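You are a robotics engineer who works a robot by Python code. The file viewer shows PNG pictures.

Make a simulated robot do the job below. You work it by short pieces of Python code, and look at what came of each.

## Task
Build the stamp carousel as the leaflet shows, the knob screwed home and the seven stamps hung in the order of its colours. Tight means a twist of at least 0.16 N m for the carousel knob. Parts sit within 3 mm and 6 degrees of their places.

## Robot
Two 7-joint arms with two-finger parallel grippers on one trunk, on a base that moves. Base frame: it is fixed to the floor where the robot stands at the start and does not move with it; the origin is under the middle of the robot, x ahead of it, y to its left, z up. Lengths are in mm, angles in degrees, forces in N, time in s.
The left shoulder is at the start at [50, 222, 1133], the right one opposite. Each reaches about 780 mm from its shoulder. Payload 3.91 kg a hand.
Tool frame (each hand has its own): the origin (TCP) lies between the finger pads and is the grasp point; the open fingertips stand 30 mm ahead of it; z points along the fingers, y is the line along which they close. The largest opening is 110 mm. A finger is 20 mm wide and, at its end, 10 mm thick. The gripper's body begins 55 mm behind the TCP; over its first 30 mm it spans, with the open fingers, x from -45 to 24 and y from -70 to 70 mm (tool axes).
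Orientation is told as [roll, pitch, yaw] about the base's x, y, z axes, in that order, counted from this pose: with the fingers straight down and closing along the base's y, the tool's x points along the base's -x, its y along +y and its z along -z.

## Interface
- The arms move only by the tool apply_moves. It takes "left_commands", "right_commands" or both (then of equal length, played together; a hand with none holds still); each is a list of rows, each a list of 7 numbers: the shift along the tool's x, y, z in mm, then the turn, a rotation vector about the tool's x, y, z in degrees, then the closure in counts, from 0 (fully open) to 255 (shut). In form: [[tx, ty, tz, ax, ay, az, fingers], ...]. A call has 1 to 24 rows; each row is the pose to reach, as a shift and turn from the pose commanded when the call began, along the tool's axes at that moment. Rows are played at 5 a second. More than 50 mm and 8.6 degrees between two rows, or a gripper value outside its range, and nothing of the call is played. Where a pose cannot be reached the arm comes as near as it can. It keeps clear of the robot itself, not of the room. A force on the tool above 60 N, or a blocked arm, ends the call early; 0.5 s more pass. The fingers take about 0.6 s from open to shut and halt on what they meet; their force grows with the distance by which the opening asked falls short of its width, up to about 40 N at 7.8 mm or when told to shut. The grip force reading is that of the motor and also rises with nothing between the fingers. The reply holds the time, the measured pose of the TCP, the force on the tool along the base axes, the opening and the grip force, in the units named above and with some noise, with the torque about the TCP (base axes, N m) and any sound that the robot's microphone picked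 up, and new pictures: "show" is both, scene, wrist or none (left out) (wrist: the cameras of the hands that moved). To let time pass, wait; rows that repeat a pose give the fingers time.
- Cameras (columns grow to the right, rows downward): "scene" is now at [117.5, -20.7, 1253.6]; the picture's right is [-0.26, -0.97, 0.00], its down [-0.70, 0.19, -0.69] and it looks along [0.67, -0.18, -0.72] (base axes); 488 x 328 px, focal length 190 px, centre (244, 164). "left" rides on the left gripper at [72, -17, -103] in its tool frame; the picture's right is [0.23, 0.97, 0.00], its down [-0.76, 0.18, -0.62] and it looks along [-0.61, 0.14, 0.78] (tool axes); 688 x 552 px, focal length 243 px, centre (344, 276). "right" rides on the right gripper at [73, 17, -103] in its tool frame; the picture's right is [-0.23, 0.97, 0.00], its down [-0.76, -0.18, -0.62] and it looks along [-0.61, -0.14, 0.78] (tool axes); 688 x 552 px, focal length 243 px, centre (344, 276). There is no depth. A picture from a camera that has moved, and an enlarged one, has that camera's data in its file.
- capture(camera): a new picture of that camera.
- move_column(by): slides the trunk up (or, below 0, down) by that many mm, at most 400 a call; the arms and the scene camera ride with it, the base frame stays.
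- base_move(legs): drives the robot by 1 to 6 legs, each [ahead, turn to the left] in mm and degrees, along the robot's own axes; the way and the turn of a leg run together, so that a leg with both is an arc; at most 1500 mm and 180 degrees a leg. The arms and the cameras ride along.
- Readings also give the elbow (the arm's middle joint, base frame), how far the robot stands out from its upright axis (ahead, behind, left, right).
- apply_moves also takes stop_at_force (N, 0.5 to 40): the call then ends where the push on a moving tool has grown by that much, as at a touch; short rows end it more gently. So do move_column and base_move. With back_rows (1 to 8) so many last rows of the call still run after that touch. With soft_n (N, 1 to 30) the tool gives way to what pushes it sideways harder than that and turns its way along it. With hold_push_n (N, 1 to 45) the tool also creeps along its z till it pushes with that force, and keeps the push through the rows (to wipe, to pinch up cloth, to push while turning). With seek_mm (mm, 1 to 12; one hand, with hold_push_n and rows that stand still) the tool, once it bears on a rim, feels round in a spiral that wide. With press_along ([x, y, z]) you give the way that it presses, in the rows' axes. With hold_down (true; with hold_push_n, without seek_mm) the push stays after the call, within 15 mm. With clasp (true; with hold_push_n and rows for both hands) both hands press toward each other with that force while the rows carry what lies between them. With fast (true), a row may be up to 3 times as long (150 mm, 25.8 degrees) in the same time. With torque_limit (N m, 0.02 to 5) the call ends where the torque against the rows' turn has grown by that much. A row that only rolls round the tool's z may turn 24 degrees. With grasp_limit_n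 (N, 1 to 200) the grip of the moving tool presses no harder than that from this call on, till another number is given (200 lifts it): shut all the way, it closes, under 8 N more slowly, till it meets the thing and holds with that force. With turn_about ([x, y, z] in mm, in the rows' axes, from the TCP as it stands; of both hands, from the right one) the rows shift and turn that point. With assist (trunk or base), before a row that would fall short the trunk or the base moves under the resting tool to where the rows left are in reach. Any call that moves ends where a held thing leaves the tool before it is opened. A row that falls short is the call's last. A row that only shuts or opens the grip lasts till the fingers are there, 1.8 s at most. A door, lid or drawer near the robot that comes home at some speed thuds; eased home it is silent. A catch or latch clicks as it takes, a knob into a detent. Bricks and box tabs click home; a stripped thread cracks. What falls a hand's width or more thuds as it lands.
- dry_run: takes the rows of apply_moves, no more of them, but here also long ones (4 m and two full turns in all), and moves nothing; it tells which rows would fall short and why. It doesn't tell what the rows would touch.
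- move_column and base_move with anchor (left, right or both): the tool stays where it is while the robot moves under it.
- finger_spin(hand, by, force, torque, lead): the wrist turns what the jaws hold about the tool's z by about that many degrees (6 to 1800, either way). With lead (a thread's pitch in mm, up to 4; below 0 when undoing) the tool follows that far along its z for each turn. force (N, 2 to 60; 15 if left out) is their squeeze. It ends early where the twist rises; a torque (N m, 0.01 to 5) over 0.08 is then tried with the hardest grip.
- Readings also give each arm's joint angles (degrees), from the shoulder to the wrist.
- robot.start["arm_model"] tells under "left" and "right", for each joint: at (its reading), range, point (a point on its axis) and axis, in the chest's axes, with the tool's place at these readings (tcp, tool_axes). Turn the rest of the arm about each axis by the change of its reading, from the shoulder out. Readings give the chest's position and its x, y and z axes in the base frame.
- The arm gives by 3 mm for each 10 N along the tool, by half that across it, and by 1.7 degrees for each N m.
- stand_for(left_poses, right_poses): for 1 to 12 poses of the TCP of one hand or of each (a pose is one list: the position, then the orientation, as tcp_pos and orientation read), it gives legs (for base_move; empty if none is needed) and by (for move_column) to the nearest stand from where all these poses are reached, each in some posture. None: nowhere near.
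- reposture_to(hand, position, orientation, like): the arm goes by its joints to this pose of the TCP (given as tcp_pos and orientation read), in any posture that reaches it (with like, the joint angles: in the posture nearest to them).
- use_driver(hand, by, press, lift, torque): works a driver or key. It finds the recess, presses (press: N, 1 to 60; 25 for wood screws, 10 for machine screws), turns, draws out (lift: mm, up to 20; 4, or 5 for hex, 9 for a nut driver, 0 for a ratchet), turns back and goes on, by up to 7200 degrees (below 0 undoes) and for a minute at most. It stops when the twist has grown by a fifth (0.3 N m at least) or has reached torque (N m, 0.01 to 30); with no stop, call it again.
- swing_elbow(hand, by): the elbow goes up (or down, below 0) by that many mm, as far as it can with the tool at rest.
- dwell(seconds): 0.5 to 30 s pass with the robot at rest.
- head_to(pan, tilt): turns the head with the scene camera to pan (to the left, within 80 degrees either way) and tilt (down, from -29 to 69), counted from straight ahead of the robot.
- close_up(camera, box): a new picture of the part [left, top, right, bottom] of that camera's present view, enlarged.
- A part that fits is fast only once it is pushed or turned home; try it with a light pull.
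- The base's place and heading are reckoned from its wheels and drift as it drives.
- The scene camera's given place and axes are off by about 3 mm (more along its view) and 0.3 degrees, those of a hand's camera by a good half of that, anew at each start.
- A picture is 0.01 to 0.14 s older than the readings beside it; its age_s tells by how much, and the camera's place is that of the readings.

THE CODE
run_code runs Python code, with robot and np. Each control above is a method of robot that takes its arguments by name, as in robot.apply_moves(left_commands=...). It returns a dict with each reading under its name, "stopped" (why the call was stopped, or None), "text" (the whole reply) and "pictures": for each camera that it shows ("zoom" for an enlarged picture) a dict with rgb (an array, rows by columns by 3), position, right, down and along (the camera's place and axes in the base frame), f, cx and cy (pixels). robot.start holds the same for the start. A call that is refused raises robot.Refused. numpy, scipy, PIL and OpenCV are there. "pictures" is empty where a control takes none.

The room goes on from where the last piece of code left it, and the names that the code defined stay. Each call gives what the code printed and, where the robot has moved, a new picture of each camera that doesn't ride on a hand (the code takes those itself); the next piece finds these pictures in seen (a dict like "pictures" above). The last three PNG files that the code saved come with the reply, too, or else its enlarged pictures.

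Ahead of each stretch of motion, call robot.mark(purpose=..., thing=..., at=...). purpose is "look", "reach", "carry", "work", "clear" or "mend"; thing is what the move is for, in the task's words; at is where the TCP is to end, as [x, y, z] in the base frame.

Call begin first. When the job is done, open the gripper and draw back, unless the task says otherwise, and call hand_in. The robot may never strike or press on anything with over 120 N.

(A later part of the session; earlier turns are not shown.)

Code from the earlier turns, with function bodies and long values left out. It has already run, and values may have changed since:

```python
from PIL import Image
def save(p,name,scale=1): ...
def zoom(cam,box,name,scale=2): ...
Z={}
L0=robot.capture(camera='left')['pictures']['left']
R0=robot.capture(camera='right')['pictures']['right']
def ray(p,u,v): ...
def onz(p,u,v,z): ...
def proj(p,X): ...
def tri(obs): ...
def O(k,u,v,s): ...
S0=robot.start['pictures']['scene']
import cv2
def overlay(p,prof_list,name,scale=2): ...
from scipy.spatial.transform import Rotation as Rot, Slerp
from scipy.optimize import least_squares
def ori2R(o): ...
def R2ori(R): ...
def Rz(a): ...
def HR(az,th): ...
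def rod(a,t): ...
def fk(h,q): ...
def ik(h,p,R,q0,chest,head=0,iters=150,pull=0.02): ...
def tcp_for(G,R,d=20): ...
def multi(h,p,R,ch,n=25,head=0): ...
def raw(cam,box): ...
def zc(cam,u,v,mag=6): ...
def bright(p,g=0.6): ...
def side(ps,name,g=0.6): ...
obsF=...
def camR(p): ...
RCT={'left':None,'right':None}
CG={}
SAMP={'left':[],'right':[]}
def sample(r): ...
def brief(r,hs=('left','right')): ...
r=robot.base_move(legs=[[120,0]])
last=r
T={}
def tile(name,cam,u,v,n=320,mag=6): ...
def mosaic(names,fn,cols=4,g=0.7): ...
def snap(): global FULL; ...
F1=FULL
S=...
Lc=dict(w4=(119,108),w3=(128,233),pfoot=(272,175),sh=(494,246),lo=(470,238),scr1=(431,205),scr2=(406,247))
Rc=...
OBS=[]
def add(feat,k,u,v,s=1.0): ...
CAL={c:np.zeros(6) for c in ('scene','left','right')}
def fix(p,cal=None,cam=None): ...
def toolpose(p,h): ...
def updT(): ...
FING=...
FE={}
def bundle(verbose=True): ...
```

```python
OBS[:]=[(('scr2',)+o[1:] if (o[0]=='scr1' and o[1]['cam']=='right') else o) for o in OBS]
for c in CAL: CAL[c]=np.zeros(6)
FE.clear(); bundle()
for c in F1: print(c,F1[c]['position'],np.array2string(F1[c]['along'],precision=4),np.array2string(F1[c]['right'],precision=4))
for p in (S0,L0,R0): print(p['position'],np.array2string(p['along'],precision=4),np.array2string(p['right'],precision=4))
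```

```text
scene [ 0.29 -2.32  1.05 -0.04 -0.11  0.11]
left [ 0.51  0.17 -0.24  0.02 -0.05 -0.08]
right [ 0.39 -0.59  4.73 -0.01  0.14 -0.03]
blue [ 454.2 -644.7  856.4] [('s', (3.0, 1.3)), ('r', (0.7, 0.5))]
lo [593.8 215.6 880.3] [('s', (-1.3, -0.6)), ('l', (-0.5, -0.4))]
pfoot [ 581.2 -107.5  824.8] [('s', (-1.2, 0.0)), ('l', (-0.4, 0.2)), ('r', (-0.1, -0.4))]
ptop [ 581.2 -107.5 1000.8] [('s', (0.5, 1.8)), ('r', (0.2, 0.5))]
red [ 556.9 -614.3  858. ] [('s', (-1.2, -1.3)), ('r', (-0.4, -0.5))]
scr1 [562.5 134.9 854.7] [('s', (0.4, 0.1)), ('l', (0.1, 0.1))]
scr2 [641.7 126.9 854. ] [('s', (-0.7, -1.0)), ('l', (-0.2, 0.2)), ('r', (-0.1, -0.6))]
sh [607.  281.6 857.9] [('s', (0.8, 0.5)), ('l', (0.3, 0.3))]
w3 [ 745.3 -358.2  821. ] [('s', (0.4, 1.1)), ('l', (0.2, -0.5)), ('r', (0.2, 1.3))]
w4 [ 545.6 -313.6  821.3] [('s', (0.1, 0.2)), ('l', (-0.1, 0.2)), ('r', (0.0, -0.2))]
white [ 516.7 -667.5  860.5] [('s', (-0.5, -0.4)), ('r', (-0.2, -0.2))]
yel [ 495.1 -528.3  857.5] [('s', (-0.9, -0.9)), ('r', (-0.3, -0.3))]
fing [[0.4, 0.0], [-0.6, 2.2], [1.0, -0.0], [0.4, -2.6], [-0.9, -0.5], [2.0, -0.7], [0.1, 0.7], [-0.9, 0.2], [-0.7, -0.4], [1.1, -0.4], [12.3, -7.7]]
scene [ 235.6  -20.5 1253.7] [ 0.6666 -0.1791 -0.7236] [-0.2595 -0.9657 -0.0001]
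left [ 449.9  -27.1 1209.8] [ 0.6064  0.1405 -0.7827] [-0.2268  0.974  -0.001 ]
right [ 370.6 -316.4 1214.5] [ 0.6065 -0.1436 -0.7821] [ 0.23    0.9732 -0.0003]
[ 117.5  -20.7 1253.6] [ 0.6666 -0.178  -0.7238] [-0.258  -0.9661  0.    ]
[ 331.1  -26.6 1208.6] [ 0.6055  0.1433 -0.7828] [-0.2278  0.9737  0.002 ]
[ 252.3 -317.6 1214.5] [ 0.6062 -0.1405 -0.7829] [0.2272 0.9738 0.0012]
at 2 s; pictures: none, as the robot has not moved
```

```python
CMD={}
for h,pp in (('left',[521.5,-10.9,1106.5]),('right',[442.0,-334.3,1111.5])): CMD[h]=[np.array(pp),ori2R([0,0,0]),0.]
def cnt(w): return float(np.clip(255*(1-w/110.),0,255))
def dense(start,wps,blend=40):
    "wps: (pos,R,count[,blend]); rounded polyline"
    P=[start[0]]+[np.array(w[0],float) for w in wps]; Rs=[start[1]]+[w[1] for w in wps]; Gs=[start[2]]+[w[2] for w in wps]
    B=[0]+[(w[3] if len(w)>3 else blend) for w in wps]; n=len(P)-1
    sl=Slerp(np.arange(n+1),Rot.from_matrix(np.array(Rs)))
    def lin(t):
        i=min(int(t),n-1); f=t-i; return P[i]*(1-f)+P[i+1]*f
    ts=np.linspace(0,n,n*200+1); pos=np.array([lin(t) for t in ts]); tt=ts.copy()
    for i in range(1,n):
        la=np.linalg.norm(P[i]-P[i-1]); lb=np.linalg.norm(P[i+1]-P[i])
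        if B[i]<=0 or la<1e-6 or lb<1e-6: continue
        a=min(B[i]/la,0.5); b=min(B[i]/lb,0.5); m=(ts>=i-a)&(ts<=i+b); u=((ts[m]-(i-a))/(a+b))[:,None]
        pos[m]=(1-u)**2*lin(i-a)+2*u*(1-u)*P[i]+u**2*lin(i+b); u=u[:,0]; tt[m]=(1-u)**2*(i-a)+2*u*(1-u)*i+u**2*(i+b)
    tt=np.clip(tt,0,n); return pos,sl(tt),np.interp(tt,np.arange(n+1),Gs)
def plan(h,wps,v=42,w=7.5,N=None,blend=40,ease=(2,2.5),start=None):
    pos,rot,g=dense(start or CMD[h],wps,blend)
    dp=np.linalg.norm(np.diff(pos,axis=0),axis=1); da=np.degrees((rot[1:]*rot[:-1].inv()).magnitude())
    ds=np.maximum(np.maximum(dp/v,da/w),np.abs(np.diff(g))/90)+1e-9; s=np.r_[0,np.cumsum(ds)]; S_=s[-1]
    if N is None: N=max(2,int(np.ceil(S_+(ease[0]+ease[1])/2)))
    t=np.linspace(0,N,N*50+1); vel=np.minimum(1,np.minimum((t+1e-6)/max(ease[0],1e-6),(N-t+1e-6)/max(ease[1],1e-6))); c=np.r_[0,np.cumsum((vel[1:]+vel[:-1])/2)]; c=c/c[-1]*S_
    out=[]
    for k in range(1,N+1):
        x=np.interp(c[k*50],s,np.arange(len(s))); i=min(int(x),len(s)-2); f=x-i
        out.append([pos[i]*(1-f)+pos[i+1]*f,(Rot.from_rotvec((rot[i+1]*rot[i].inv()).as_rotvec()*f)*rot[i]).as_matrix(),g[i]*(1-f)+g[i+1]*f])
    return out
def torows(start,poses):
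    p0,R0_,_=start
    return [[float(x) for x in np.r_[R0_.T@(p-p0),np.degrees(Rot.from_matrix(R0_.T@R).as_rotvec()),np.clip(g,0,255)]] for p,R,g in poses]
def check(left=None,right=None):
    kw={}
    for h,ps in (('left',left),('right',right)):
        if ps:
            if len(ps)>24: ps=[ps[int(round(i))] for i in np.linspace(0,len(ps)-1,24)]
            kw[h+'_commands']=torows(CMD[h],ps)
    t=robot.dry_run(**kw)['text']; print('dry:',t); return t.startswith('every row')
LOG=[]
def run(left=None,right=None,quiet=False,**kw):
    global last
    n=max(len(left or []),len(right or [])); seq={}
    for h,ps in (('left',left),('right',right)):
        if ps: seq[h]=list(ps)+[ps[-1]]*(n-len(ps))
    nch=-(-n//24); cuts=np.linspace(0,n,nch+1).round().astype(int)
    for a,b in zip(cuts[:-1],cuts[1:]):
        r=robot.apply_moves(**{h+'_commands':torows(CMD[h],seq[h][a:b]) for h in seq},**kw); last=r
        for h in seq:
            CMD[h]=[np.array(seq[h][b-1][0]),seq[h][b-1][1],seq[h][b-1][2]]
            e=np.array(r[h+'_tcp_pos'])-CMD[h][0]; ea=np.degrees(Rot.from_matrix(ori2R(r[h+'_orientation'])@CMD[h][1].T).as_rotvec())
            LOG.append((h,e,ea))
            if not quiet: print('  err',h,e,ea)
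            if r['stopped'] or np.linalg.norm(e)>5: CMD[h][0]=np.array(r[h+'_tcp_pos'],float); print('  resync',h)
        if r['stopped']: break
    if not quiet: brief(r,tuple(seq))
    sample(r); snap(); return r
def W(G,az,th,w,d=18,b=None):
    R=HR(az,th); t=(tcp_for(G,R,d),R,cnt(w)); return t if b is None else t+(b,)
Gsh=np.array([607,281.6,843.]); Rsh=HR(0,45)
pre=Gsh-Rsh[:,2]*55
ps=plan('left',[W(pre+[-45,-40,75],0,35,50),W(pre,0,45,42)],blend=80)
print(len(ps))
if check(left=ps):
    robot.mark(purpose='reach',thing='short sleeve',at=tcp_for(Gsh,Rsh,18).tolist())
    r=run(left=ps)
    save(FULL['left'],'a.png',1.5); save(FULL['scene'],'b.png',2)
```

```text
12
dry: every row is in reach
  err left [ 1.8 -1.9 -2.1] [-0.1  0.  -0.2]
t 4.4 stopped None chest [119.2, 0.1, 1138.1]
  left [557.2, 279.7, 892.5] [-0.1, -45.0, -0.1] F [0.5, -0.2, 0.0] M [0.0, 0.01, -0.02] w 42.0 g 0.1 q [74.4, 75.1, -98.8, 130.1, 25.5, -56.6, 77.8]
  | left joints allow a turn about the tool's z of: [260.0, -100.0]
at 4 s; pictures: scene, a.png, b.png
```

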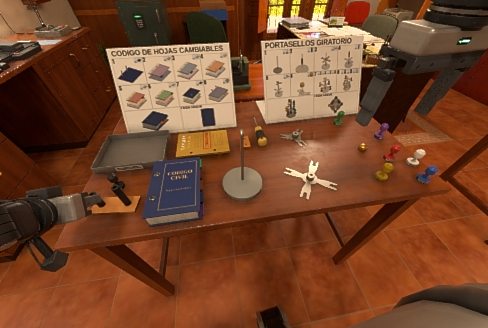

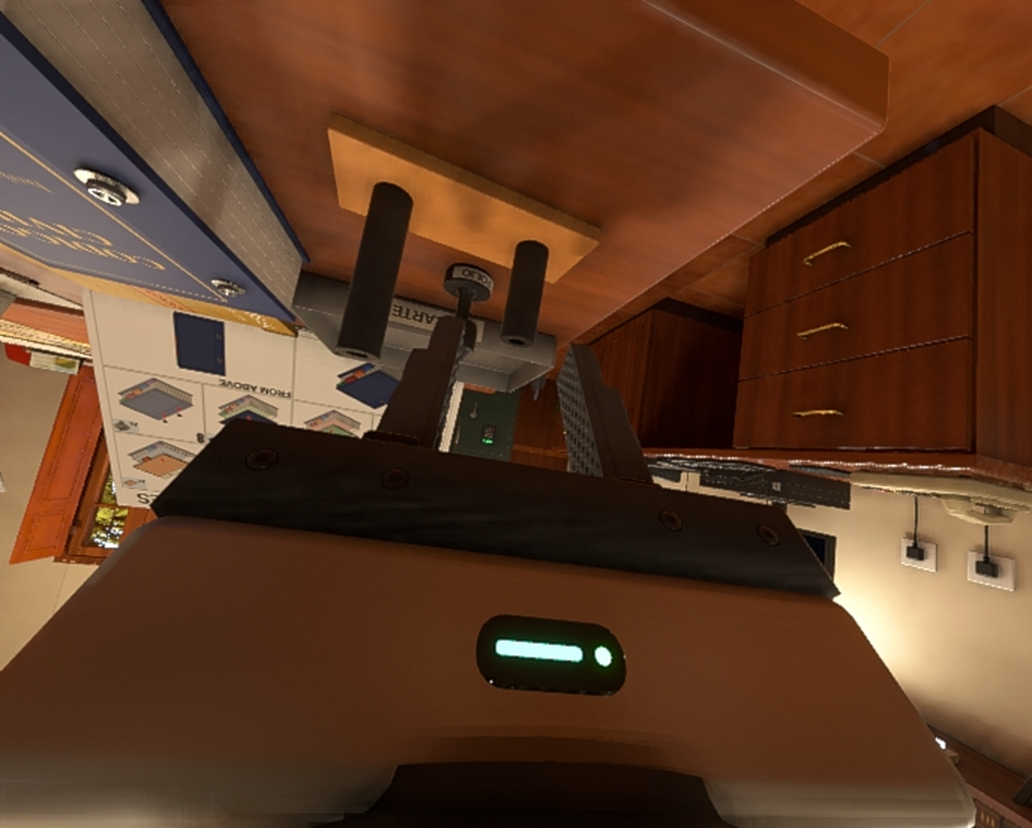

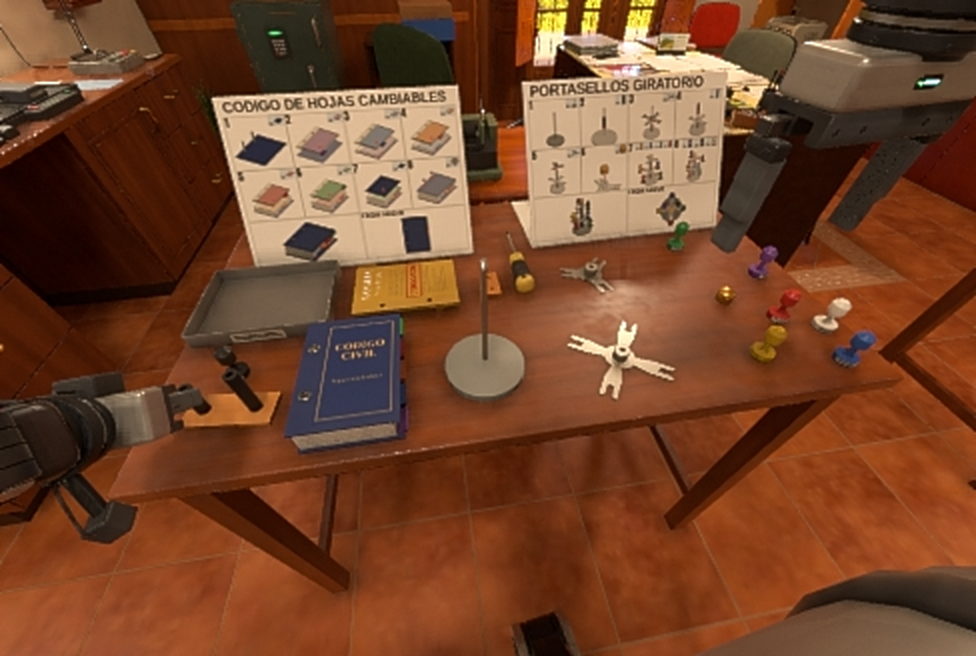

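```python
def view(cam,X,mag=6,n=None,up=True,scale=1.0):
    "enlarged, upright virtual picture centred on base point X (calibrated camera)"
    full=fix(FULL[cam]); u,v=proj(full,X); p=fix(dict(zc(cam,u,v,mag),cam=cam))
    a=np.array(X,float)-p['position']; a/=np.linalg.norm(a)
    rt=np.cross(a,[0,0,1.]); rt/=np.linalg.norm(rt); dn=np.cross(a,rt)
    H0,W0=p['rgb'].shape[:2]; Wn,Hn=n or (int(W0*scale),int(H0*scale))
    f=p['f']*scale/max(a@p['along'],0.5)
    K1=np.array([[f,0,Wn/2-0.5],[0,f,Hn/2-0.5],[0,0,1]]); K0=np.array([[p['f'],0,p['cx']-0.5],[0,p['f'],p['cy']-0.5],[0,0,1]])
    Hm=K0@camR(p).T@np.stack([rt,dn,a],1)@np.linalg.inv(K1)
    im=cv2.warpPerspective(np.asarray(p['rgb']).astype(np.uint8),Hm,(Wn,Hn),flags=cv2.INTER_CUBIC|cv2.WARP_INVERSE_MAP)
    return dict(rgb=im,position=p['position'],right=rt,down=dn,along=a,f=f,cx=Wn/2-0.5,cy=Hn/2-0.5,cam=cam)
def draw(p,items=(),g=0.6,pts=()):
    im=bright(p,g)['rgb'].copy(); t=np.linspace(0,2*np.pi,49)
    for (x,y),prof in items:
        for r,z in prof:
            uv=proj(p,np.stack([x+r*np.cos(t),y+r*np.sin(t),np.full_like(t,z)],1))
            cv2.polylines(im,[np.round(uv*16).astype(np.int32)],False,(0,255,255),1,cv2.LINE_AA,4)
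    for X in pts:
        u,v=proj(p,X); cv2.drawMarker(im,(int(round(u)),int(round(v))),(0,255,0),cv2.MARKER_CROSS,12,1)
    return im
def show(ims,fn):
    H=max(i.shape[0] for i in ims); Image.fromarray(np.hstack([np.pad(i,((0,H-i.shape[0]),(0,0),(0,0))) for i in ims])).save(fn)
updT(); print(CG, toolpose(FULL['left'],'left')[0], CMD['left'][0])
V1=view('left',[607,281.6,835],5); V2=view('left',[594,215.6,845],3.5)
show([draw(V1,[((607,281.6),[(9,858),(9,808)])]),draw(V2,[((593.8,215.6),[(9,880.3),(9,808)])])],'a.png')
V3=view('left',[660,248,825],6)
show([draw(V3)],'b.png')
```

```text
{'left': array([  71.1,  -15.9, -103. ]), 'right': array([  71.9,   17.2, -103.1])} [557.6 279.8 893.5] [555.4 281.6 894.6]
at 4 s; pictures: a.png, b.png
```

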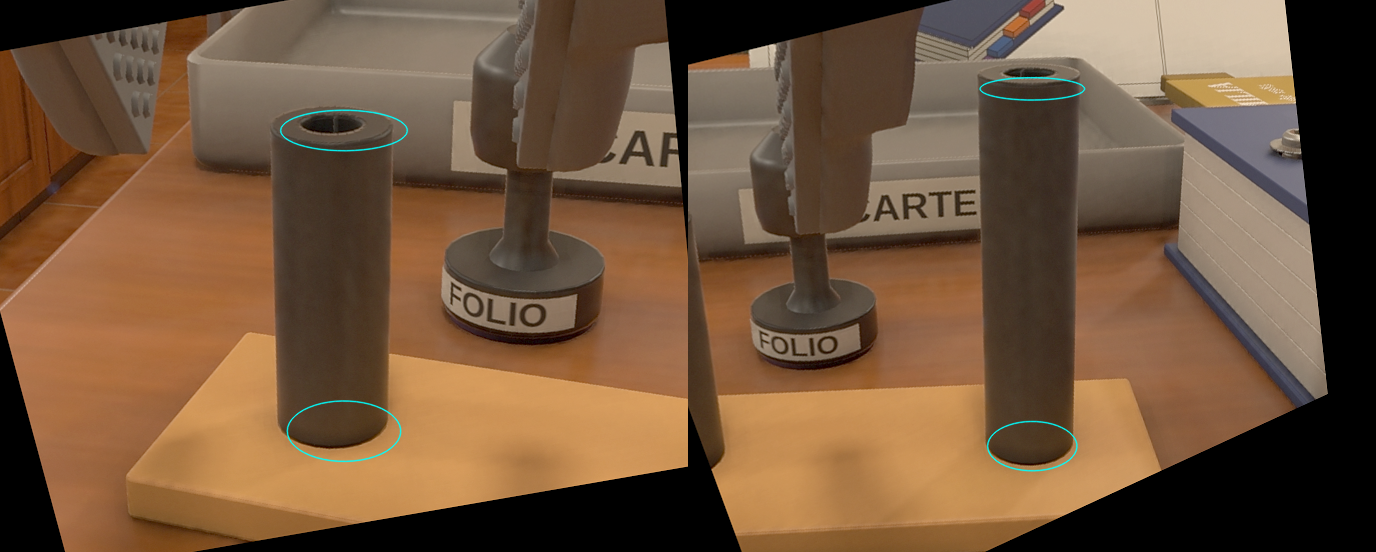

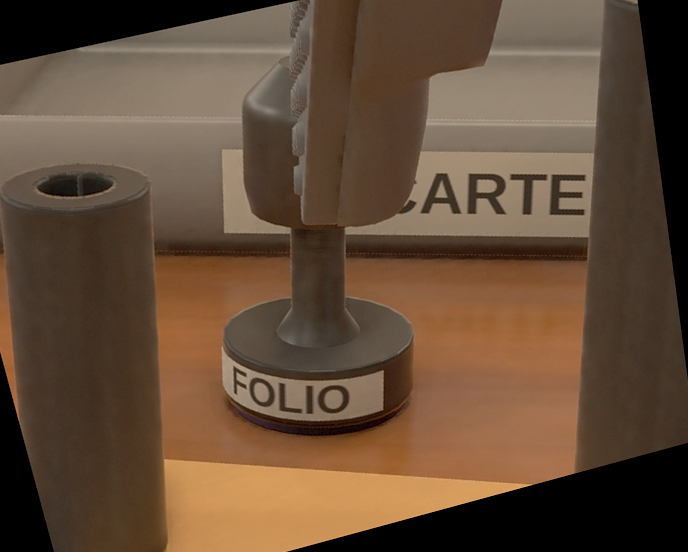

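```python
def near(p,u,v,X):
    o,d=ray(p,u,v); return o+d*((np.array(X)-o)@d)
def tocmd(h,X):
    p,R=toolpose(FULL[h],h); Xt=R.T@(np.array(X)-p); return CMD[h][0]+CMD[h][1]@Xt
Xs=near(V1,332,124,FE['sh']); Xl=near(V2,1029-688,73,FE['lo'])
print(Xs,Xl,tri([(V1,332,124),(fix(T['S_sh']),105.5,101.5)]),tri([(V2,341,73),(fix(T['S_lo']),107.5,110.5)]))
print('foot near edge',near(V1,332,448,[598.5,282,808]),near(V2,341,465,[585.5,216,808]))
OBS.append(('sh_',V1,332,124,1))
OBS.pop()
Xc=tocmd('left',Xs); print('cmd',Xc, 'long',tocmd('left',Xl))
Gsh=Xc+[0,0,-15]
robot.mark(purpose='reach',thing='short sleeve',at=tcp_for(Gsh,Rsh,18).tolist())
ps=plan('left',[W(Gsh-Rsh[:,2]*25,0,45,36),W(Gsh,0,45,30)],v=22,blend=15)
ps+= [[ps[-1][0],ps[-1][1],255]]
r=run(left=ps,grasp_limit_n=20)
V1=view('left',Xs+[0,0,-20],4)
show([draw(V1)],'a.png')
```

```text
[607.  283.2 858.7] [594.5 215.9 882.7] (array([607.9, 282.9, 857.9]), array([0.7, 0.7])) (array([593.1, 215.3, 882. ]), array([1.3, 1.3]))
foot near edge [599.3 282.6 809.4] [586.5 218.4 808.4]
cmd [604.9 285.2 859.9] long [592.4 217.8 883.9]
  err left [ 2.8  0.8 -1. ] [-0.2  0.2 -0.3]
t 6.6 stopped None chest [119.3, 0.1, 1138.1]
  left [594.9, 286.0, 856.6] [-0.3, -44.8, -0.1] F [0.5, -0.2, 0.1] M [-0.02, -0.01, -0.01] w 16.6 g 18.9 q [70.9, 68.8, -98.9, 118.8, 23.0, -51.0, 78.5]
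  | left joints allow a turn about the tool's z of: [270.0, -100.0]
at 7 s; pictures: scene, a.png
```

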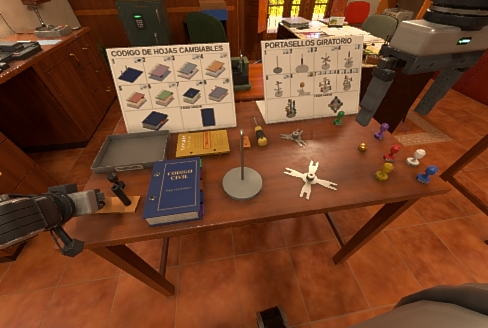

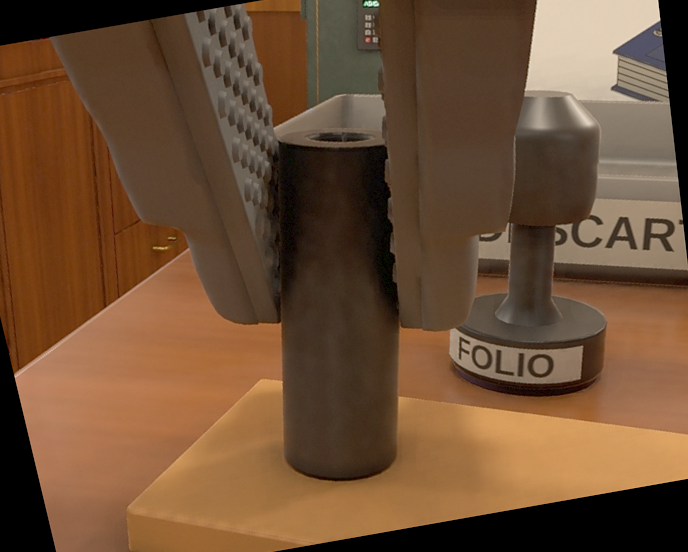

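```python
Vb=view('left',[660,248,830],6); Vs=view('scene',[660,248,835],6,scale=1.6)
Vsl=view('left',[607,283,833],4)
show([draw(Vb),draw(Vs)],'a.png')
print(toolpose(FULL['left'],'left')[0])
```

```text
[594.8 284.1 857.7]
at 7 s; pictures: a.png
```

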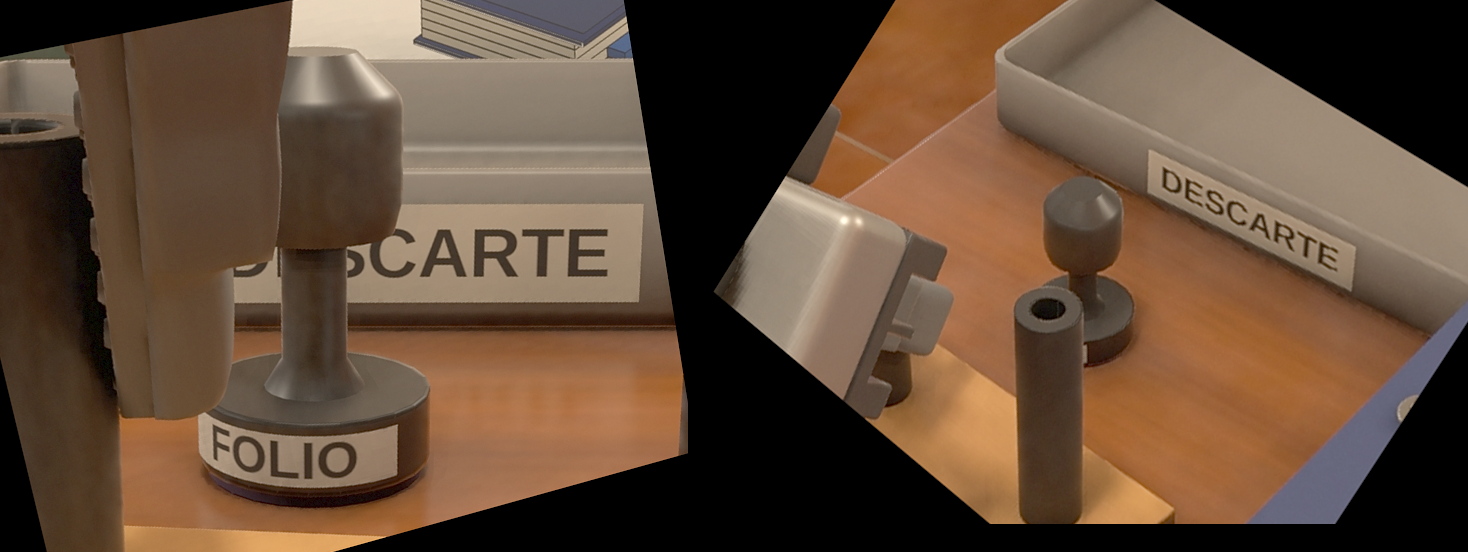

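```python
Xb,res=tri([(Vb,314,51),(Vs,1083-688,187)]); print(Xb,res)
def rz(p,u,v,xy):
    "radius and height of a silhouette pixel about the vertical axis xy"
    o,d=ray(p,u,v); dh=d[:2]/np.linalg.norm(d[:2]); t=((np.array(xy)-o[:2])@dh)/np.linalg.norm(d[:2]); X=o+d*t
    return round(float(np.linalg.norm(X[:2]-xy)),1),round(float(X[2]),1)
def zat(p,u,v,xy,rad):
    o,d=ray(p,u,v); dh=d[:2]/np.linalg.norm(d[:2]); t=((np.array(xy)-o[:2])@dh-rad)/np.linalg.norm(d[:2]); return round(float((o+d*t)[2]),1)
for uv in [(358,51),(402,100),(401,205),(392,232),(347,300),(347,352),(363,382),(429,390),(428,455),(420,480)]: print(uv,rz(Vb,*uv,Xb[:2]))
print('head bottom',zat(Vb,314,249,Xb[:2],10.5),'foot bottom',zat(Vb,314,507,Xb[:2],15),'foot top',zat(Vb,314,425,Xb[:2],16))
from scipy.ndimage import map_coordinates, gaussian_filter
def edges(p,xy,rad,zs,win=8,sides=(-1,1)):
    "silhouette edges of a vertical cylinder near their predicted place; returns signed lateral offsets (mm) per z"
    im=gaussian_filter(np.asarray(p['rgb']).astype(float)**0.6,(0.8,0.8,0)); o=p['position']; dh=np.array(xy)-o[:2]; D=np.linalg.norm(dh); dh/=D; lat=np.array([dh[1],-dh[0]])
    out=[]
    for z in zs:
        row=[z]
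        for s in sides:
            off=s*rad+np.linspace(-win,win,int(win*40)+1)
            g=0
            for dz in (-0.6,-0.3,0,0.3,0.6):
                X=np.c_[np.array(xy)+off[:,None]*lat,np.full(len(off),z+dz)]; uv=proj(p,X)
                g=g+np.stack([map_coordinates(im[...,c],[uv[:,1],uv[:,0]],order=1) for c in range(3)],1)
            gr=np.linalg.norm(np.gradient(gaussian_filter(g,(2,0)),axis=0),axis=1); row.append(off[np.argmax(gr)])
        out.append(row)
    return np.array(out),lat,D
np.set_printoptions(precision=2)
E,lat,D=edges(Vsl,[607,283],8.5,[812,816,820,824],2.5); print(E,lat,D)
print('sleeve bottom',zat(Vsl,341,479,[607,283],8.5),'top',zat(Vsl,335,148,[607,283],8.5))
Vp=view('right',FE['ptop']-[0,0,10],6); E,lat,D=edges(Vp,FE['ptop'][:2],4,[970,975,980,985,992,996],2); print(E,lat,D)
Vp2=view('scene',FE['ptop']-[0,0,10],6,scale=1.6); E,lat,D=edges(Vp2,FE['ptop'][:2],4,[950,960,970,975,980,985,992,996],2); print(E,lat,D)
show([draw(Vp,[(FE['ptop'][:2],[(4,1000.8),(4,988)])]),draw(Vp2)],'a.png')
```

```text
[666.9 250.7 857.9] [0.4 0.4]
(358, 51) (5.4, 858.2)
(402, 100) (11.1, 851.9)
(401, 205) (11.1, 838.0)
(392, 232) (9.9, 834.3)
(347, 300) (4.0, 824.9)
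(347, 352) (4.0, 817.5)
(363, 382) (6.1, 813.3)
(429, 390) (15.1, 812.4)
(428, 455) (15.1, 802.9)
(420, 480) (14.1, 799.2)
head bottom 834.5 foot bottom 801.4 foot top 813.0
[[812.    -9.35   7.85]
 [816.    -9.35   7.8 ]
 [820.    -9.4    7.8 ]
 [824.    -9.4    7.8 ]] [ 0.1  -0.99] 136.324118041582
sleeve bottom 804.4 top 853.6
[[970.    -3.45   4.6 ]
 [975.    -3.45   4.6 ]
 [980.    -3.45   4.5 ]
 [985.    -3.4    4.55]
 [992.    -3.3    3.9 ]
 [996.    -3.3    3.95]] [ 0.71 -0.7 ] 295.7129180912569
[[950.    -4.15   4.  ]
 [960.    -4.     3.9 ]
 [970.    -4.     3.8 ]
 [975.    -4.2    4.95]
 [980.    -3.7    3.85]
 [985.    -3.8    3.85]
 [992.    -3.85   3.85]
 [996.    -3.9    3.8 ]] [-0.24 -0.97] 353.3575075938087
at 7 s; pictures: a.png
```

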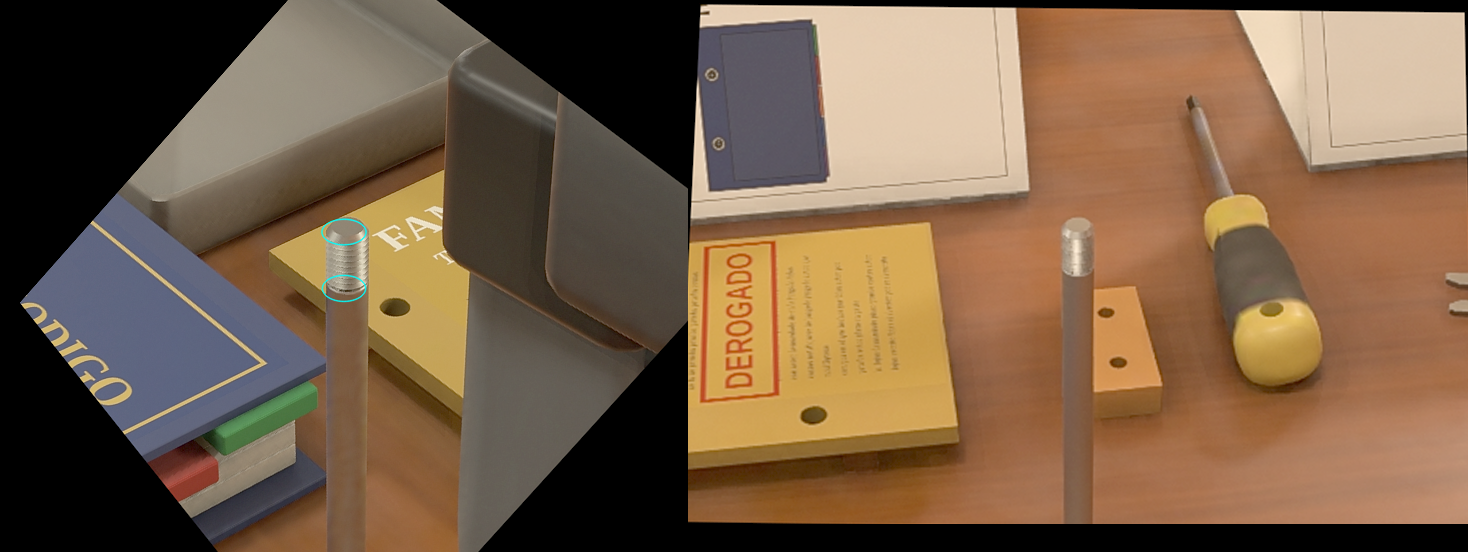

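```python
off=np.array([2.2,-0.8,-1.0])  # measured minus commanded, left
AZL=-50
Gh=np.array([581.2,-107.5,1001+7+35])-off
ps=plan('left',[W(Gsh+[0,0,110],0,45,0,b=60),W([585,-20,1075],-40,45,0,b=120),W(Gh,AZL,45,0)],ease=(4,3.5))
print(len(ps)); print(np.array([p[0] for p in ps]).round(0).tolist())
if check(left=ps):
    robot.mark(purpose='carry',thing='short sleeve',at=tcp_for([581.2,-107.5,861],HR(AZL,45),18).tolist())
    r=run(left=ps)
    Xp=FE['ptop']
    VL=view('left',Xp+[0,0,10],4); VR=view('right',Xp+[0,0,10],6); VS=view('scene',Xp+[0,0,10],6,scale=1.6)
    show([draw(VL),draw(VR)],'a.png'); show([draw(VS)],'b.png')
```

```text
16
[[592.0, 285.0, 863.0], [592.0, 285.0, 878.0], [592.0, 285.0, 904.0], [592.0, 281.0, 940.0], [591.0, 259.0, 973.0], [589.0, 225.0, 992.0], [587.0, 187.0, 1008.0], [584.0, 148.0, 1023.0], [582.0, 110.0, 1039.0], [580.0, 71.0, 1054.0], [578.0, 32.0, 1066.0], [576.0, -7.0, 1075.0], [573.0, -47.0, 1074.0], [572.0, -75.0, 1065.0], [571.0, -91.0, 1059.0], [571.0, -97.0, 1057.0]]
dry: every row is in reach
  err left [1.58 2.85 2.37] [ 0.42 -0.66  0.08]
t 10.2 stopped None chest [118.8, 1.0, 1140.3]
  left [572.4, -94.1, 1059.1] [1.1, -45.1, -50.7] F [3.0, 3.9, 3.7] M [0.17, -0.19, 0.07] w 16.0 g 20.6 q [95.7, 17.7, -86.1, 105.7, 65.4, -60.0, 45.8]
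  | left joints allow a turn about the tool's z of: [230.0, -170.0]
at 10 s; pictures: scene, a.png, b.png
```

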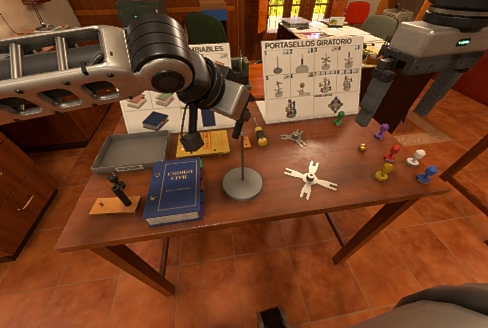

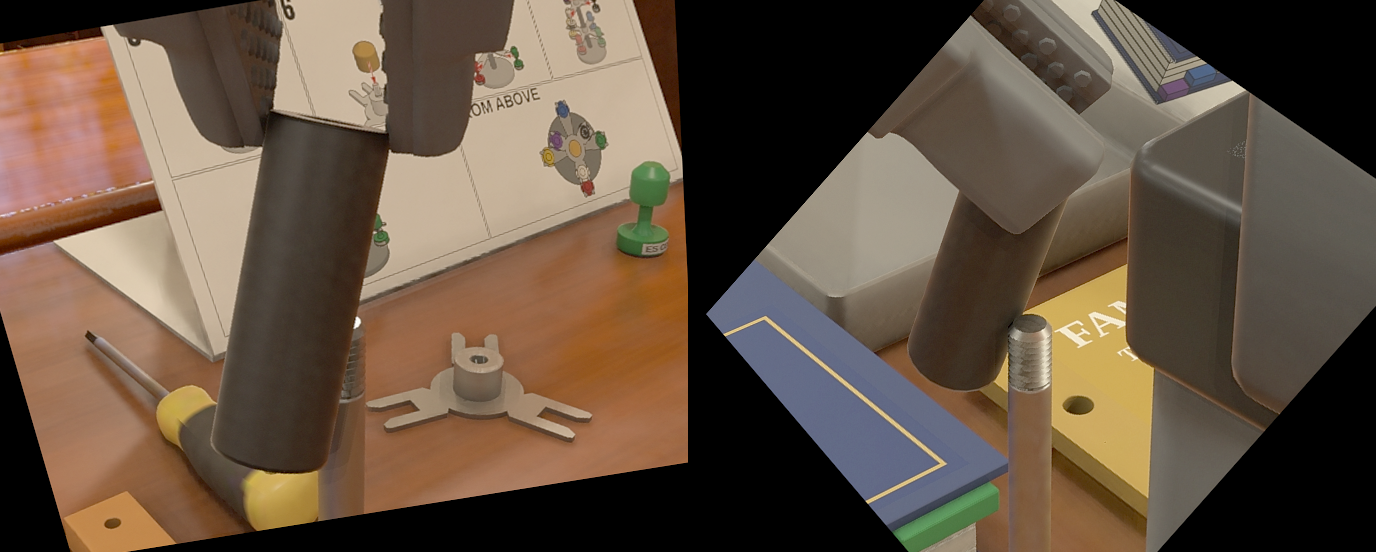

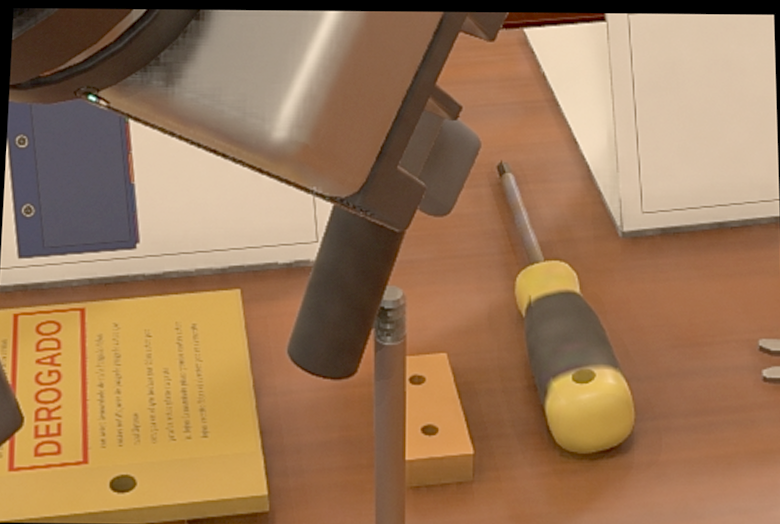

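```python
A=view('scene',[600,250,815],4,scale=1.4); B=view('scene',[581,-107,820],5,scale=1.4)
show([draw(A),draw(B,[((581.2,-107.5),[(4,824.8),(55,812)])])],'a.png')
VL2=view('left',Xp+[-2,2,28],6); VR2=view('right',Xp+[-3,3,25],6)
show([draw(VL2),draw(VR2)],'b.png')
print(r['text'])
E,lat,D=edges(VR,FE['ptop'][:2],4,[970,975,980,985],3); print(E,lat,D)
E,lat,D=edges(VS,FE['ptop'][:2],4,[950,960,970],3); print(E,lat,D)
```

```text
time: 10.2
left_tcp_pos: [572.4, -94.1, 1059.1]
left_orientation: [1.1, -45.1, -50.7]
left_wrist_force: [3.0, 3.9, 3.7]
left_moment: [0.17, -0.19, 0.07]
left_gripper_width: 16.0
left_grasp_force: 20.6
left_joint angles: [95.7, 17.7, -86.1, 105.7, 65.4, -60.0, 45.8]
left_elbow: [456.8, 295.2, 1169.3]
right_tcp_pos: [441.9, -333.2, 1111.0]
right_orientation: [-0.2, 0.1, -0.1]
right_wrist_force: [0.3, 0.2, -0.6]
right_moment: [0.01, 0.04, 0.02]
right_gripper_width: 109.9
right_grasp_force: 0.0
right_joint angles: [-7.9, 113.4, 28.7, 117.8, -60.2, 95.5, -143.1]
right_elbow: [202.8, -492.2, 1264.7]
left joints allow a turn about the tool's z of: [230.0, -170.0]
trunk travel left (down, up): [-381.0, 101.0]
robot x, y, heading: [117.5, -0.4, -0.3]
stands out: [486.0, 293.0, 346.0, 564.0]
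chest position: [118.8, 1.0, 1140.3]
chest axes: [[1.0, -0.0013, -0.0001], [0.0013, 1.0, -0.0005], [0.0002, 0.0005, 1.0]]
head pan, tilt: [-15.0, 46.4]
[[970.    -4.3    3.65]
 [975.    -4.45   3.65]
 [980.    -4.45   3.55]
 [985.    -4.35   3.55]] [ 0.71 -0.71] 295.4340259627638
[[950.    -4.     3.85]
 [960.    -4.25   3.95]
 [970.    -4.2    3.95]] [-0.25 -0.97] 353.31024326103716
at 10 s; pictures: a.png, b.png
```

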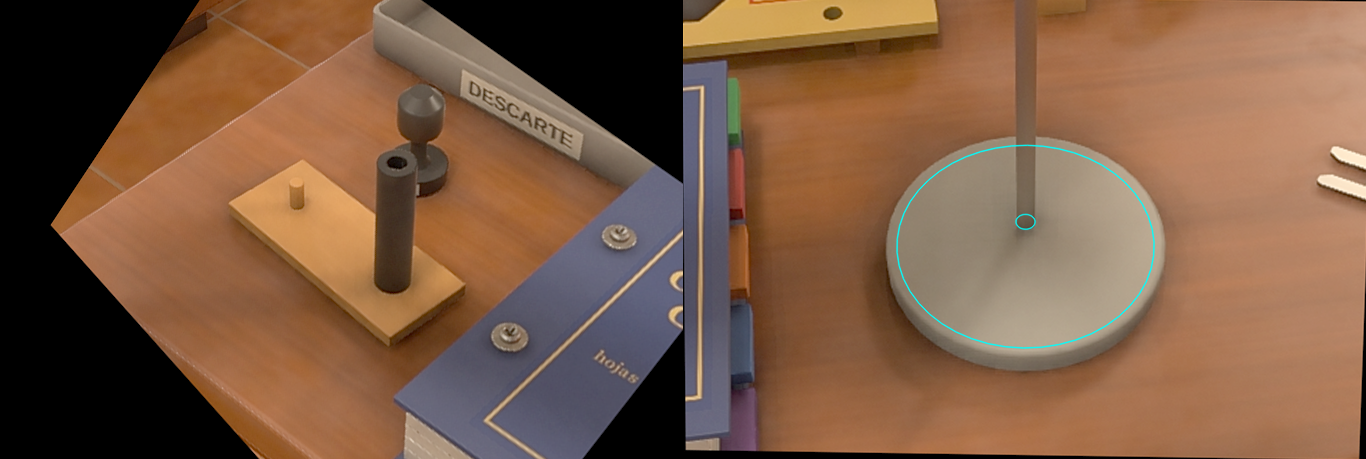

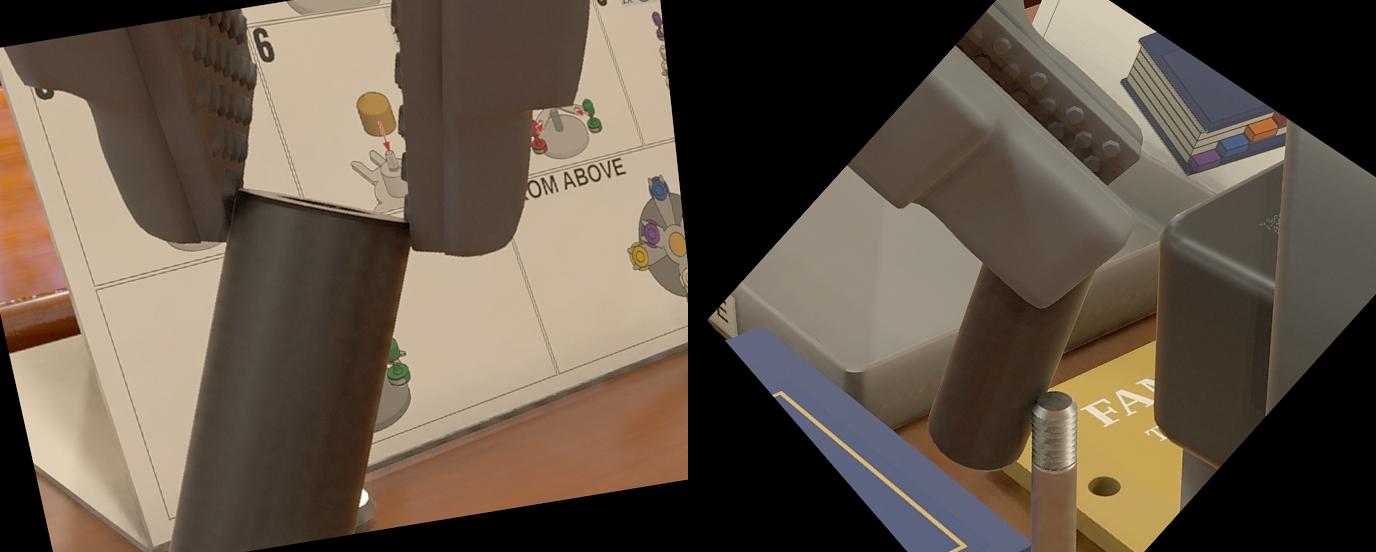

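```python
p0,R0c,g0=CMD['left']
d=np.array([0.62,0.78,0])
ps=plan('left',[(p0+d*12,R0c,255,4),(p0+d*12+[0,0,30],R0c,255)],v=6,ease=(2,2))
print(len(ps))
robot.mark(purpose='mend',thing='short sleeve',at=(ps[-1][0]+off).tolist())
r=run(left=ps)
Xm=Xp+[3,10,32]
VL=view('left',Xm,3.5); VR=view('right',Xm,6); VS=view('scene',Xm,6,scale=1.6)
show([draw(VL),draw(VR)],'a.png'); show([draw(VS)],'b.png')
```

```text
9
  err left [ 2.04  1.19 -0.53] [ 0.12  0.01 -0.13]
t 12.2 stopped None chest [118.7, 0.5, 1140.3]
  left [580.3, -86.4, 1086.2] [0.1, -44.9, -50.2] F [0.2, -0.6, -1.0] M [-0.01, -0.01, -0.02] w 16.0 g 20.7 q [97.7, 18.9, -83.2, 104.0, 71.1, -61.4, 41.6]
  | left joints allow a turn about the tool's z of: [220.0, -170.0]
at 12 s; pictures: scene, a.png, b.png
```

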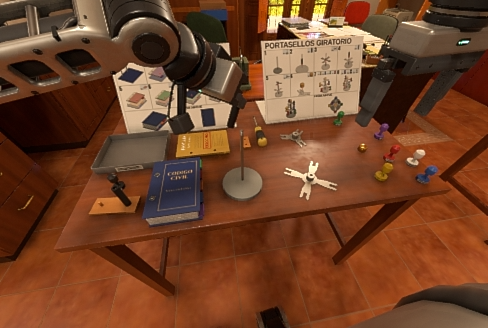

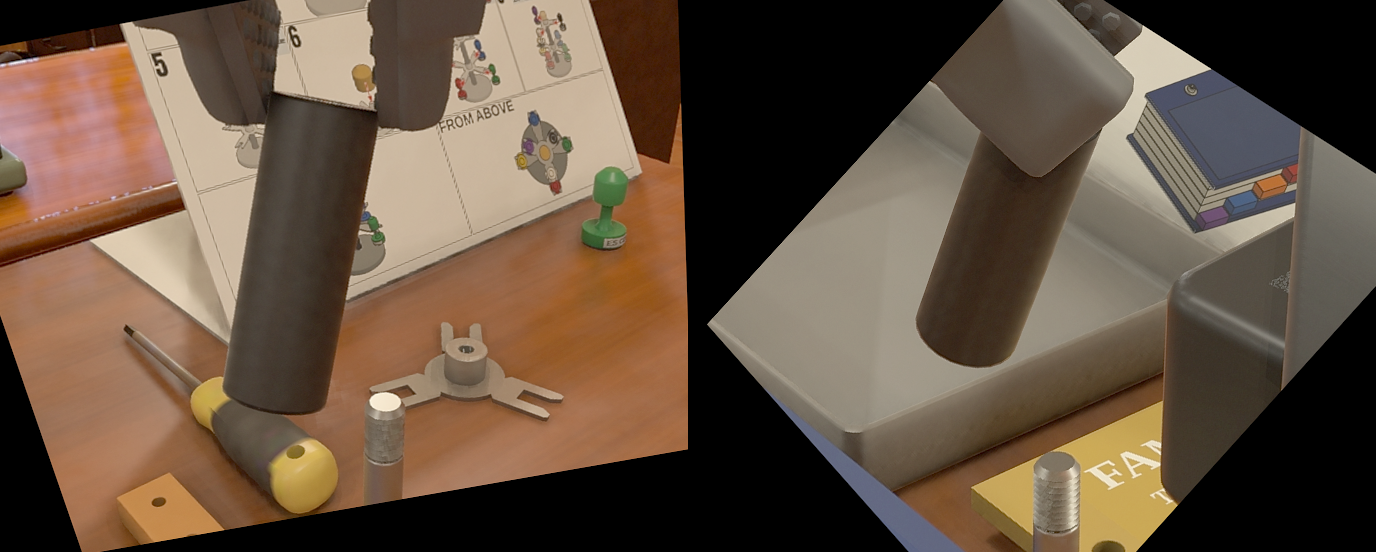

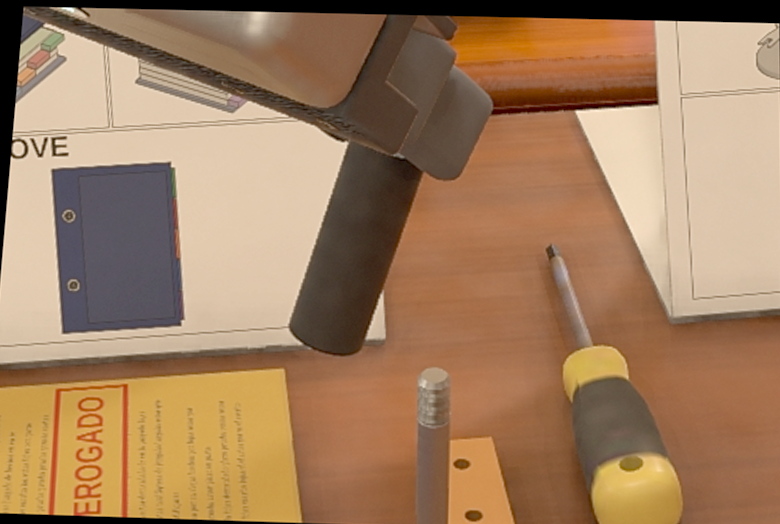

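```python
def edgepts(p,A,B,rad,ts,win,ext=0.6):
    "edge pixels of a cylinder with axis A->B at fractions ts"
    im=gaussian_filter(np.asarray(p['rgb']).astype(float)**0.6,(0.7,0.7,0)); A=np.array(A,float); B=np.array(B,float); ax=(B-A)/np.linalg.norm(B-A); out=[]
    H,Wd=im.shape[:2]
    for t in ts:
        C=A+(B-A)*t; lat=np.cross(C-p['position'],ax); lat/=np.linalg.norm(lat)
        for s in (-1,1):
            offs=s*rad+np.linspace(-win,win,int(win*50)+1); g=0
            for dz in np.linspace(-ext,ext,5):
                uv=proj(p,C+ax*dz+offs[:,None]*lat)
                g=g+np.stack([map_coordinates(im[...,c],[uv[:,1],uv[:,0]],order=1) for c in range(3)],1)
            if uv.min()<2 or uv[:,0].max()>Wd-3 or uv[:,1].max()>H-3 or g.sum(1).min()<3: continue
            gr=np.linalg.norm(np.gradient(gaussian_filter(g,(3,0)),axis=0),axis=1); k=np.argmax(gr)
            out.append((p,proj(p,C+offs[k]*lat),s))
    return out
def fitcyl(specs,A,B,rad,wins=(2.5,1.0),vertical=False,verbose=True):
    "specs: (picture, ts). A,B keep their heights"
    A=np.array(A,float); B=np.array(B,float)
    for win in wins:
        pts=sum([edgepts(p,A,B,rad,ts,win) for p,ts in specs],[])
        rays=[ray(p,*uv)+(s,) for p,uv,s in pts]
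        def ends(x): return np.r_[x[:2],A[2]],np.r_[(x[:2] if vertical else x[2:4]),B[2]]
        def f(x):
            a,b=ends(x); ax=(b-a)/np.linalg.norm(b-a); e=[]
            for o,d,s in rays:
                n=np.cross(d,ax); n/=np.linalg.norm(n); e.append((o-a)@n-s*x[4])
            return np.r_[e,0.02*(x[:2]-A[:2]),0.02*(x[2:4]-B[:2])]
        s=least_squares(f,np.r_[A[:2],B[:2],rad],loss='cauchy',f_scale=0.12); A,B=ends(s.x)
    e=s.fun[:len(rays)]
    if verbose: print('cyl',A,B,'r',round(s.x[4],2),'n',len(e),'inl',(np.abs(e)<0.25).sum(),'mad',round(np.median(np.abs(e)),3))
    return A,B,s.x[4]
def drawcyl(im,p,A,B,rad):
    A=np.array(A,float); B=np.array(B,float); ax=(B-A)/np.linalg.norm(B-A); e1=np.cross(ax,[1,0,0]); e1/=np.linalg.norm(e1); e2=np.cross(ax,e1); t=np.linspace(0,2*np.pi,49)[:,None]
    for C in (A,B): cv2.polylines(im,[np.round(proj(p,C+rad*(np.cos(t)*e1+np.sin(t)*e2))*16).astype(np.int32)],False,(0,255,255),1,cv2.LINE_AA,4)
    return im
A0,res=tri([(VL,275,396),(VR,963-688,332),(VS,326,332)]); print(A0,res)
B0,res=tri([(VL,320,130),(VR,1033-688,160),(VS,385,155)]); print(B0,res)
B0=A0+(B0-A0)/np.linalg.norm(B0-A0)*50
A,B,rr=fitcyl([(VL,np.linspace(.08,.8,8)),(VR,np.linspace(.1,.6,8)),(VS,np.linspace(.1,.65,8))],A0,B0,8.55,wins=(2.5,1.5,0.8))
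ax=(B-A)/np.linalg.norm(B-A); print(ax,np.degrees(np.arccos(ax[2])))
show([drawcyl(draw(VL),VL,A,B,rr),drawcyl(draw(VR),VR,A,B,rr)],'a.png')
Xq,res=tri([(VL,385,402),(VR,1057-688,461),(VS,434,375)]); print('pole',Xq,res)
print(toolpose(FULL['left'],'left')[0],CMD['left'][0])
```

```text
[ 583.87  -81.92 1015.76] [0.77 0.75 0.76]
[ 587.11  -96.95 1056.62] [2.01 3.78 1.91]
cyl [ 583.41  -82.26 1015.76] [ 586.65  -98.55 1062.55] r 8.8 n 48 inl 38 mad 0.075
[ 0.07 -0.33  0.94] 19.543261751335596
pole [ 581.56 -106.95 1002.16] [0.73 0.37 0.72]
[ 578.67  -85.75 1086.18] [ 578.26  -87.59 1086.73]
at 12 s; pictures: a.png
```

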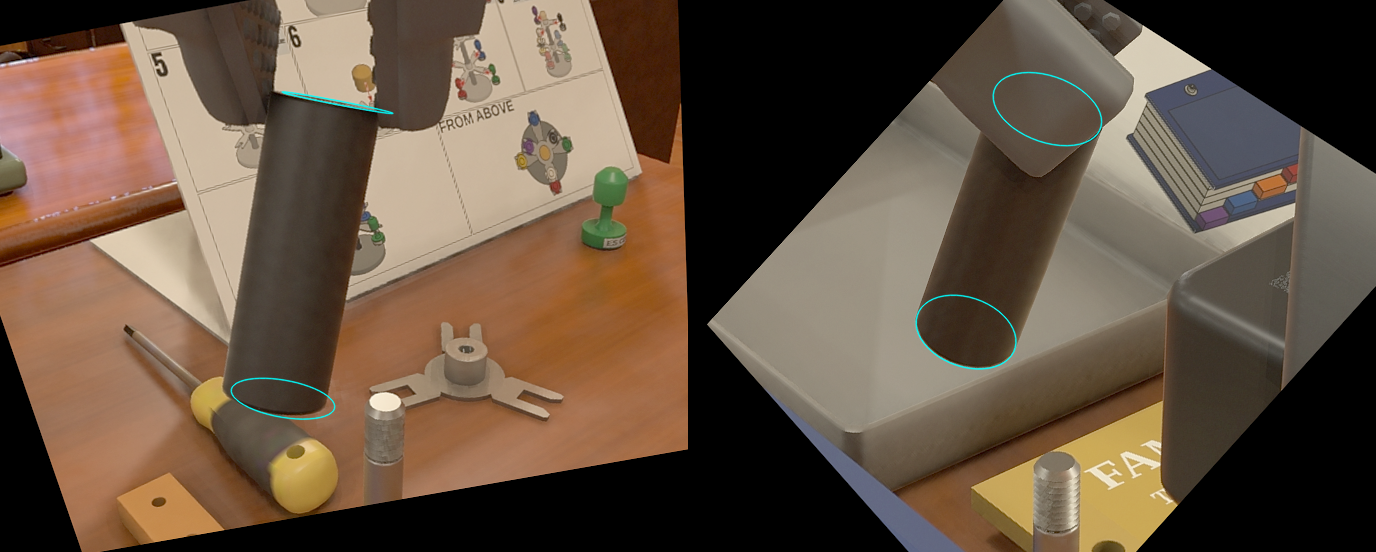

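```python
PT=np.array([581.3,-107.3,1001.2])
def anchor(p,u,v,X):
    q=dict(p); q['position']=p['position']+(np.array(X)-near(p,u,v,X)); return q
VLa=anchor(VL,385,402,PT); VRa=anchor(VR,1057-688,461,PT); VSa=anchor(VS,434,375,PT)
A0,res=tri([(VLa,275,396),(VRa,966-688,331),(VSa,326,332)]); print(A0,res)
A,B,rr=fitcyl([(VLa,np.linspace(.08,.8,8)),(VRa,np.linspace(.1,.6,8)),(VSa,np.linspace(.1,.65,8))],A0,A0+ax*50,8.55,wins=(2.5,1.5,0.8))
ax=(B-A)/np.linalg.norm(B-A); print(ax,np.degrees(np.arccos(ax[2])))
show([drawcyl(draw(VLa),VLa,A,B,rr),drawcyl(draw(VRa),VRa,A,B,rr)],'a.png');show([drawcyl(draw(VSa),VSa,A,B,rr)],'b.png')
sh_=VLa['position']-VL['position']; print('shift',sh_,VRa['position']-VR['position'],VSa['position']-VS['position'])
pt,Rt=toolpose(FULL['left'],'left'); pt=pt+sh_
print('tool',pt,'A in tool',Rt.T@(A-pt),'B',Rt.T@(B-pt),'axis',Rt.T@ax)
```

```text
[ 584.06  -82.38 1014.61] [0.31 0.3  0.58]
cyl [ 584.11  -82.24 1014.61] [ 587.64  -98.5  1061.73] r 8.83 n 48 inl 48 mad 0.048
[ 0.07 -0.33  0.94] 19.448235438676914
shift [-1.23 -0.24 -0.86] [-0.12 -0.74 -0.86] [-0.24  0.27 -0.4 ]
tool [ 577.44  -85.99 1085.32] A in tool [49.08  7.48 50.93] B [ 5.3  -0.2  28.09] axis [-0.88 -0.15 -0.46]
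at 12 s; pictures: a.png, b.png
```

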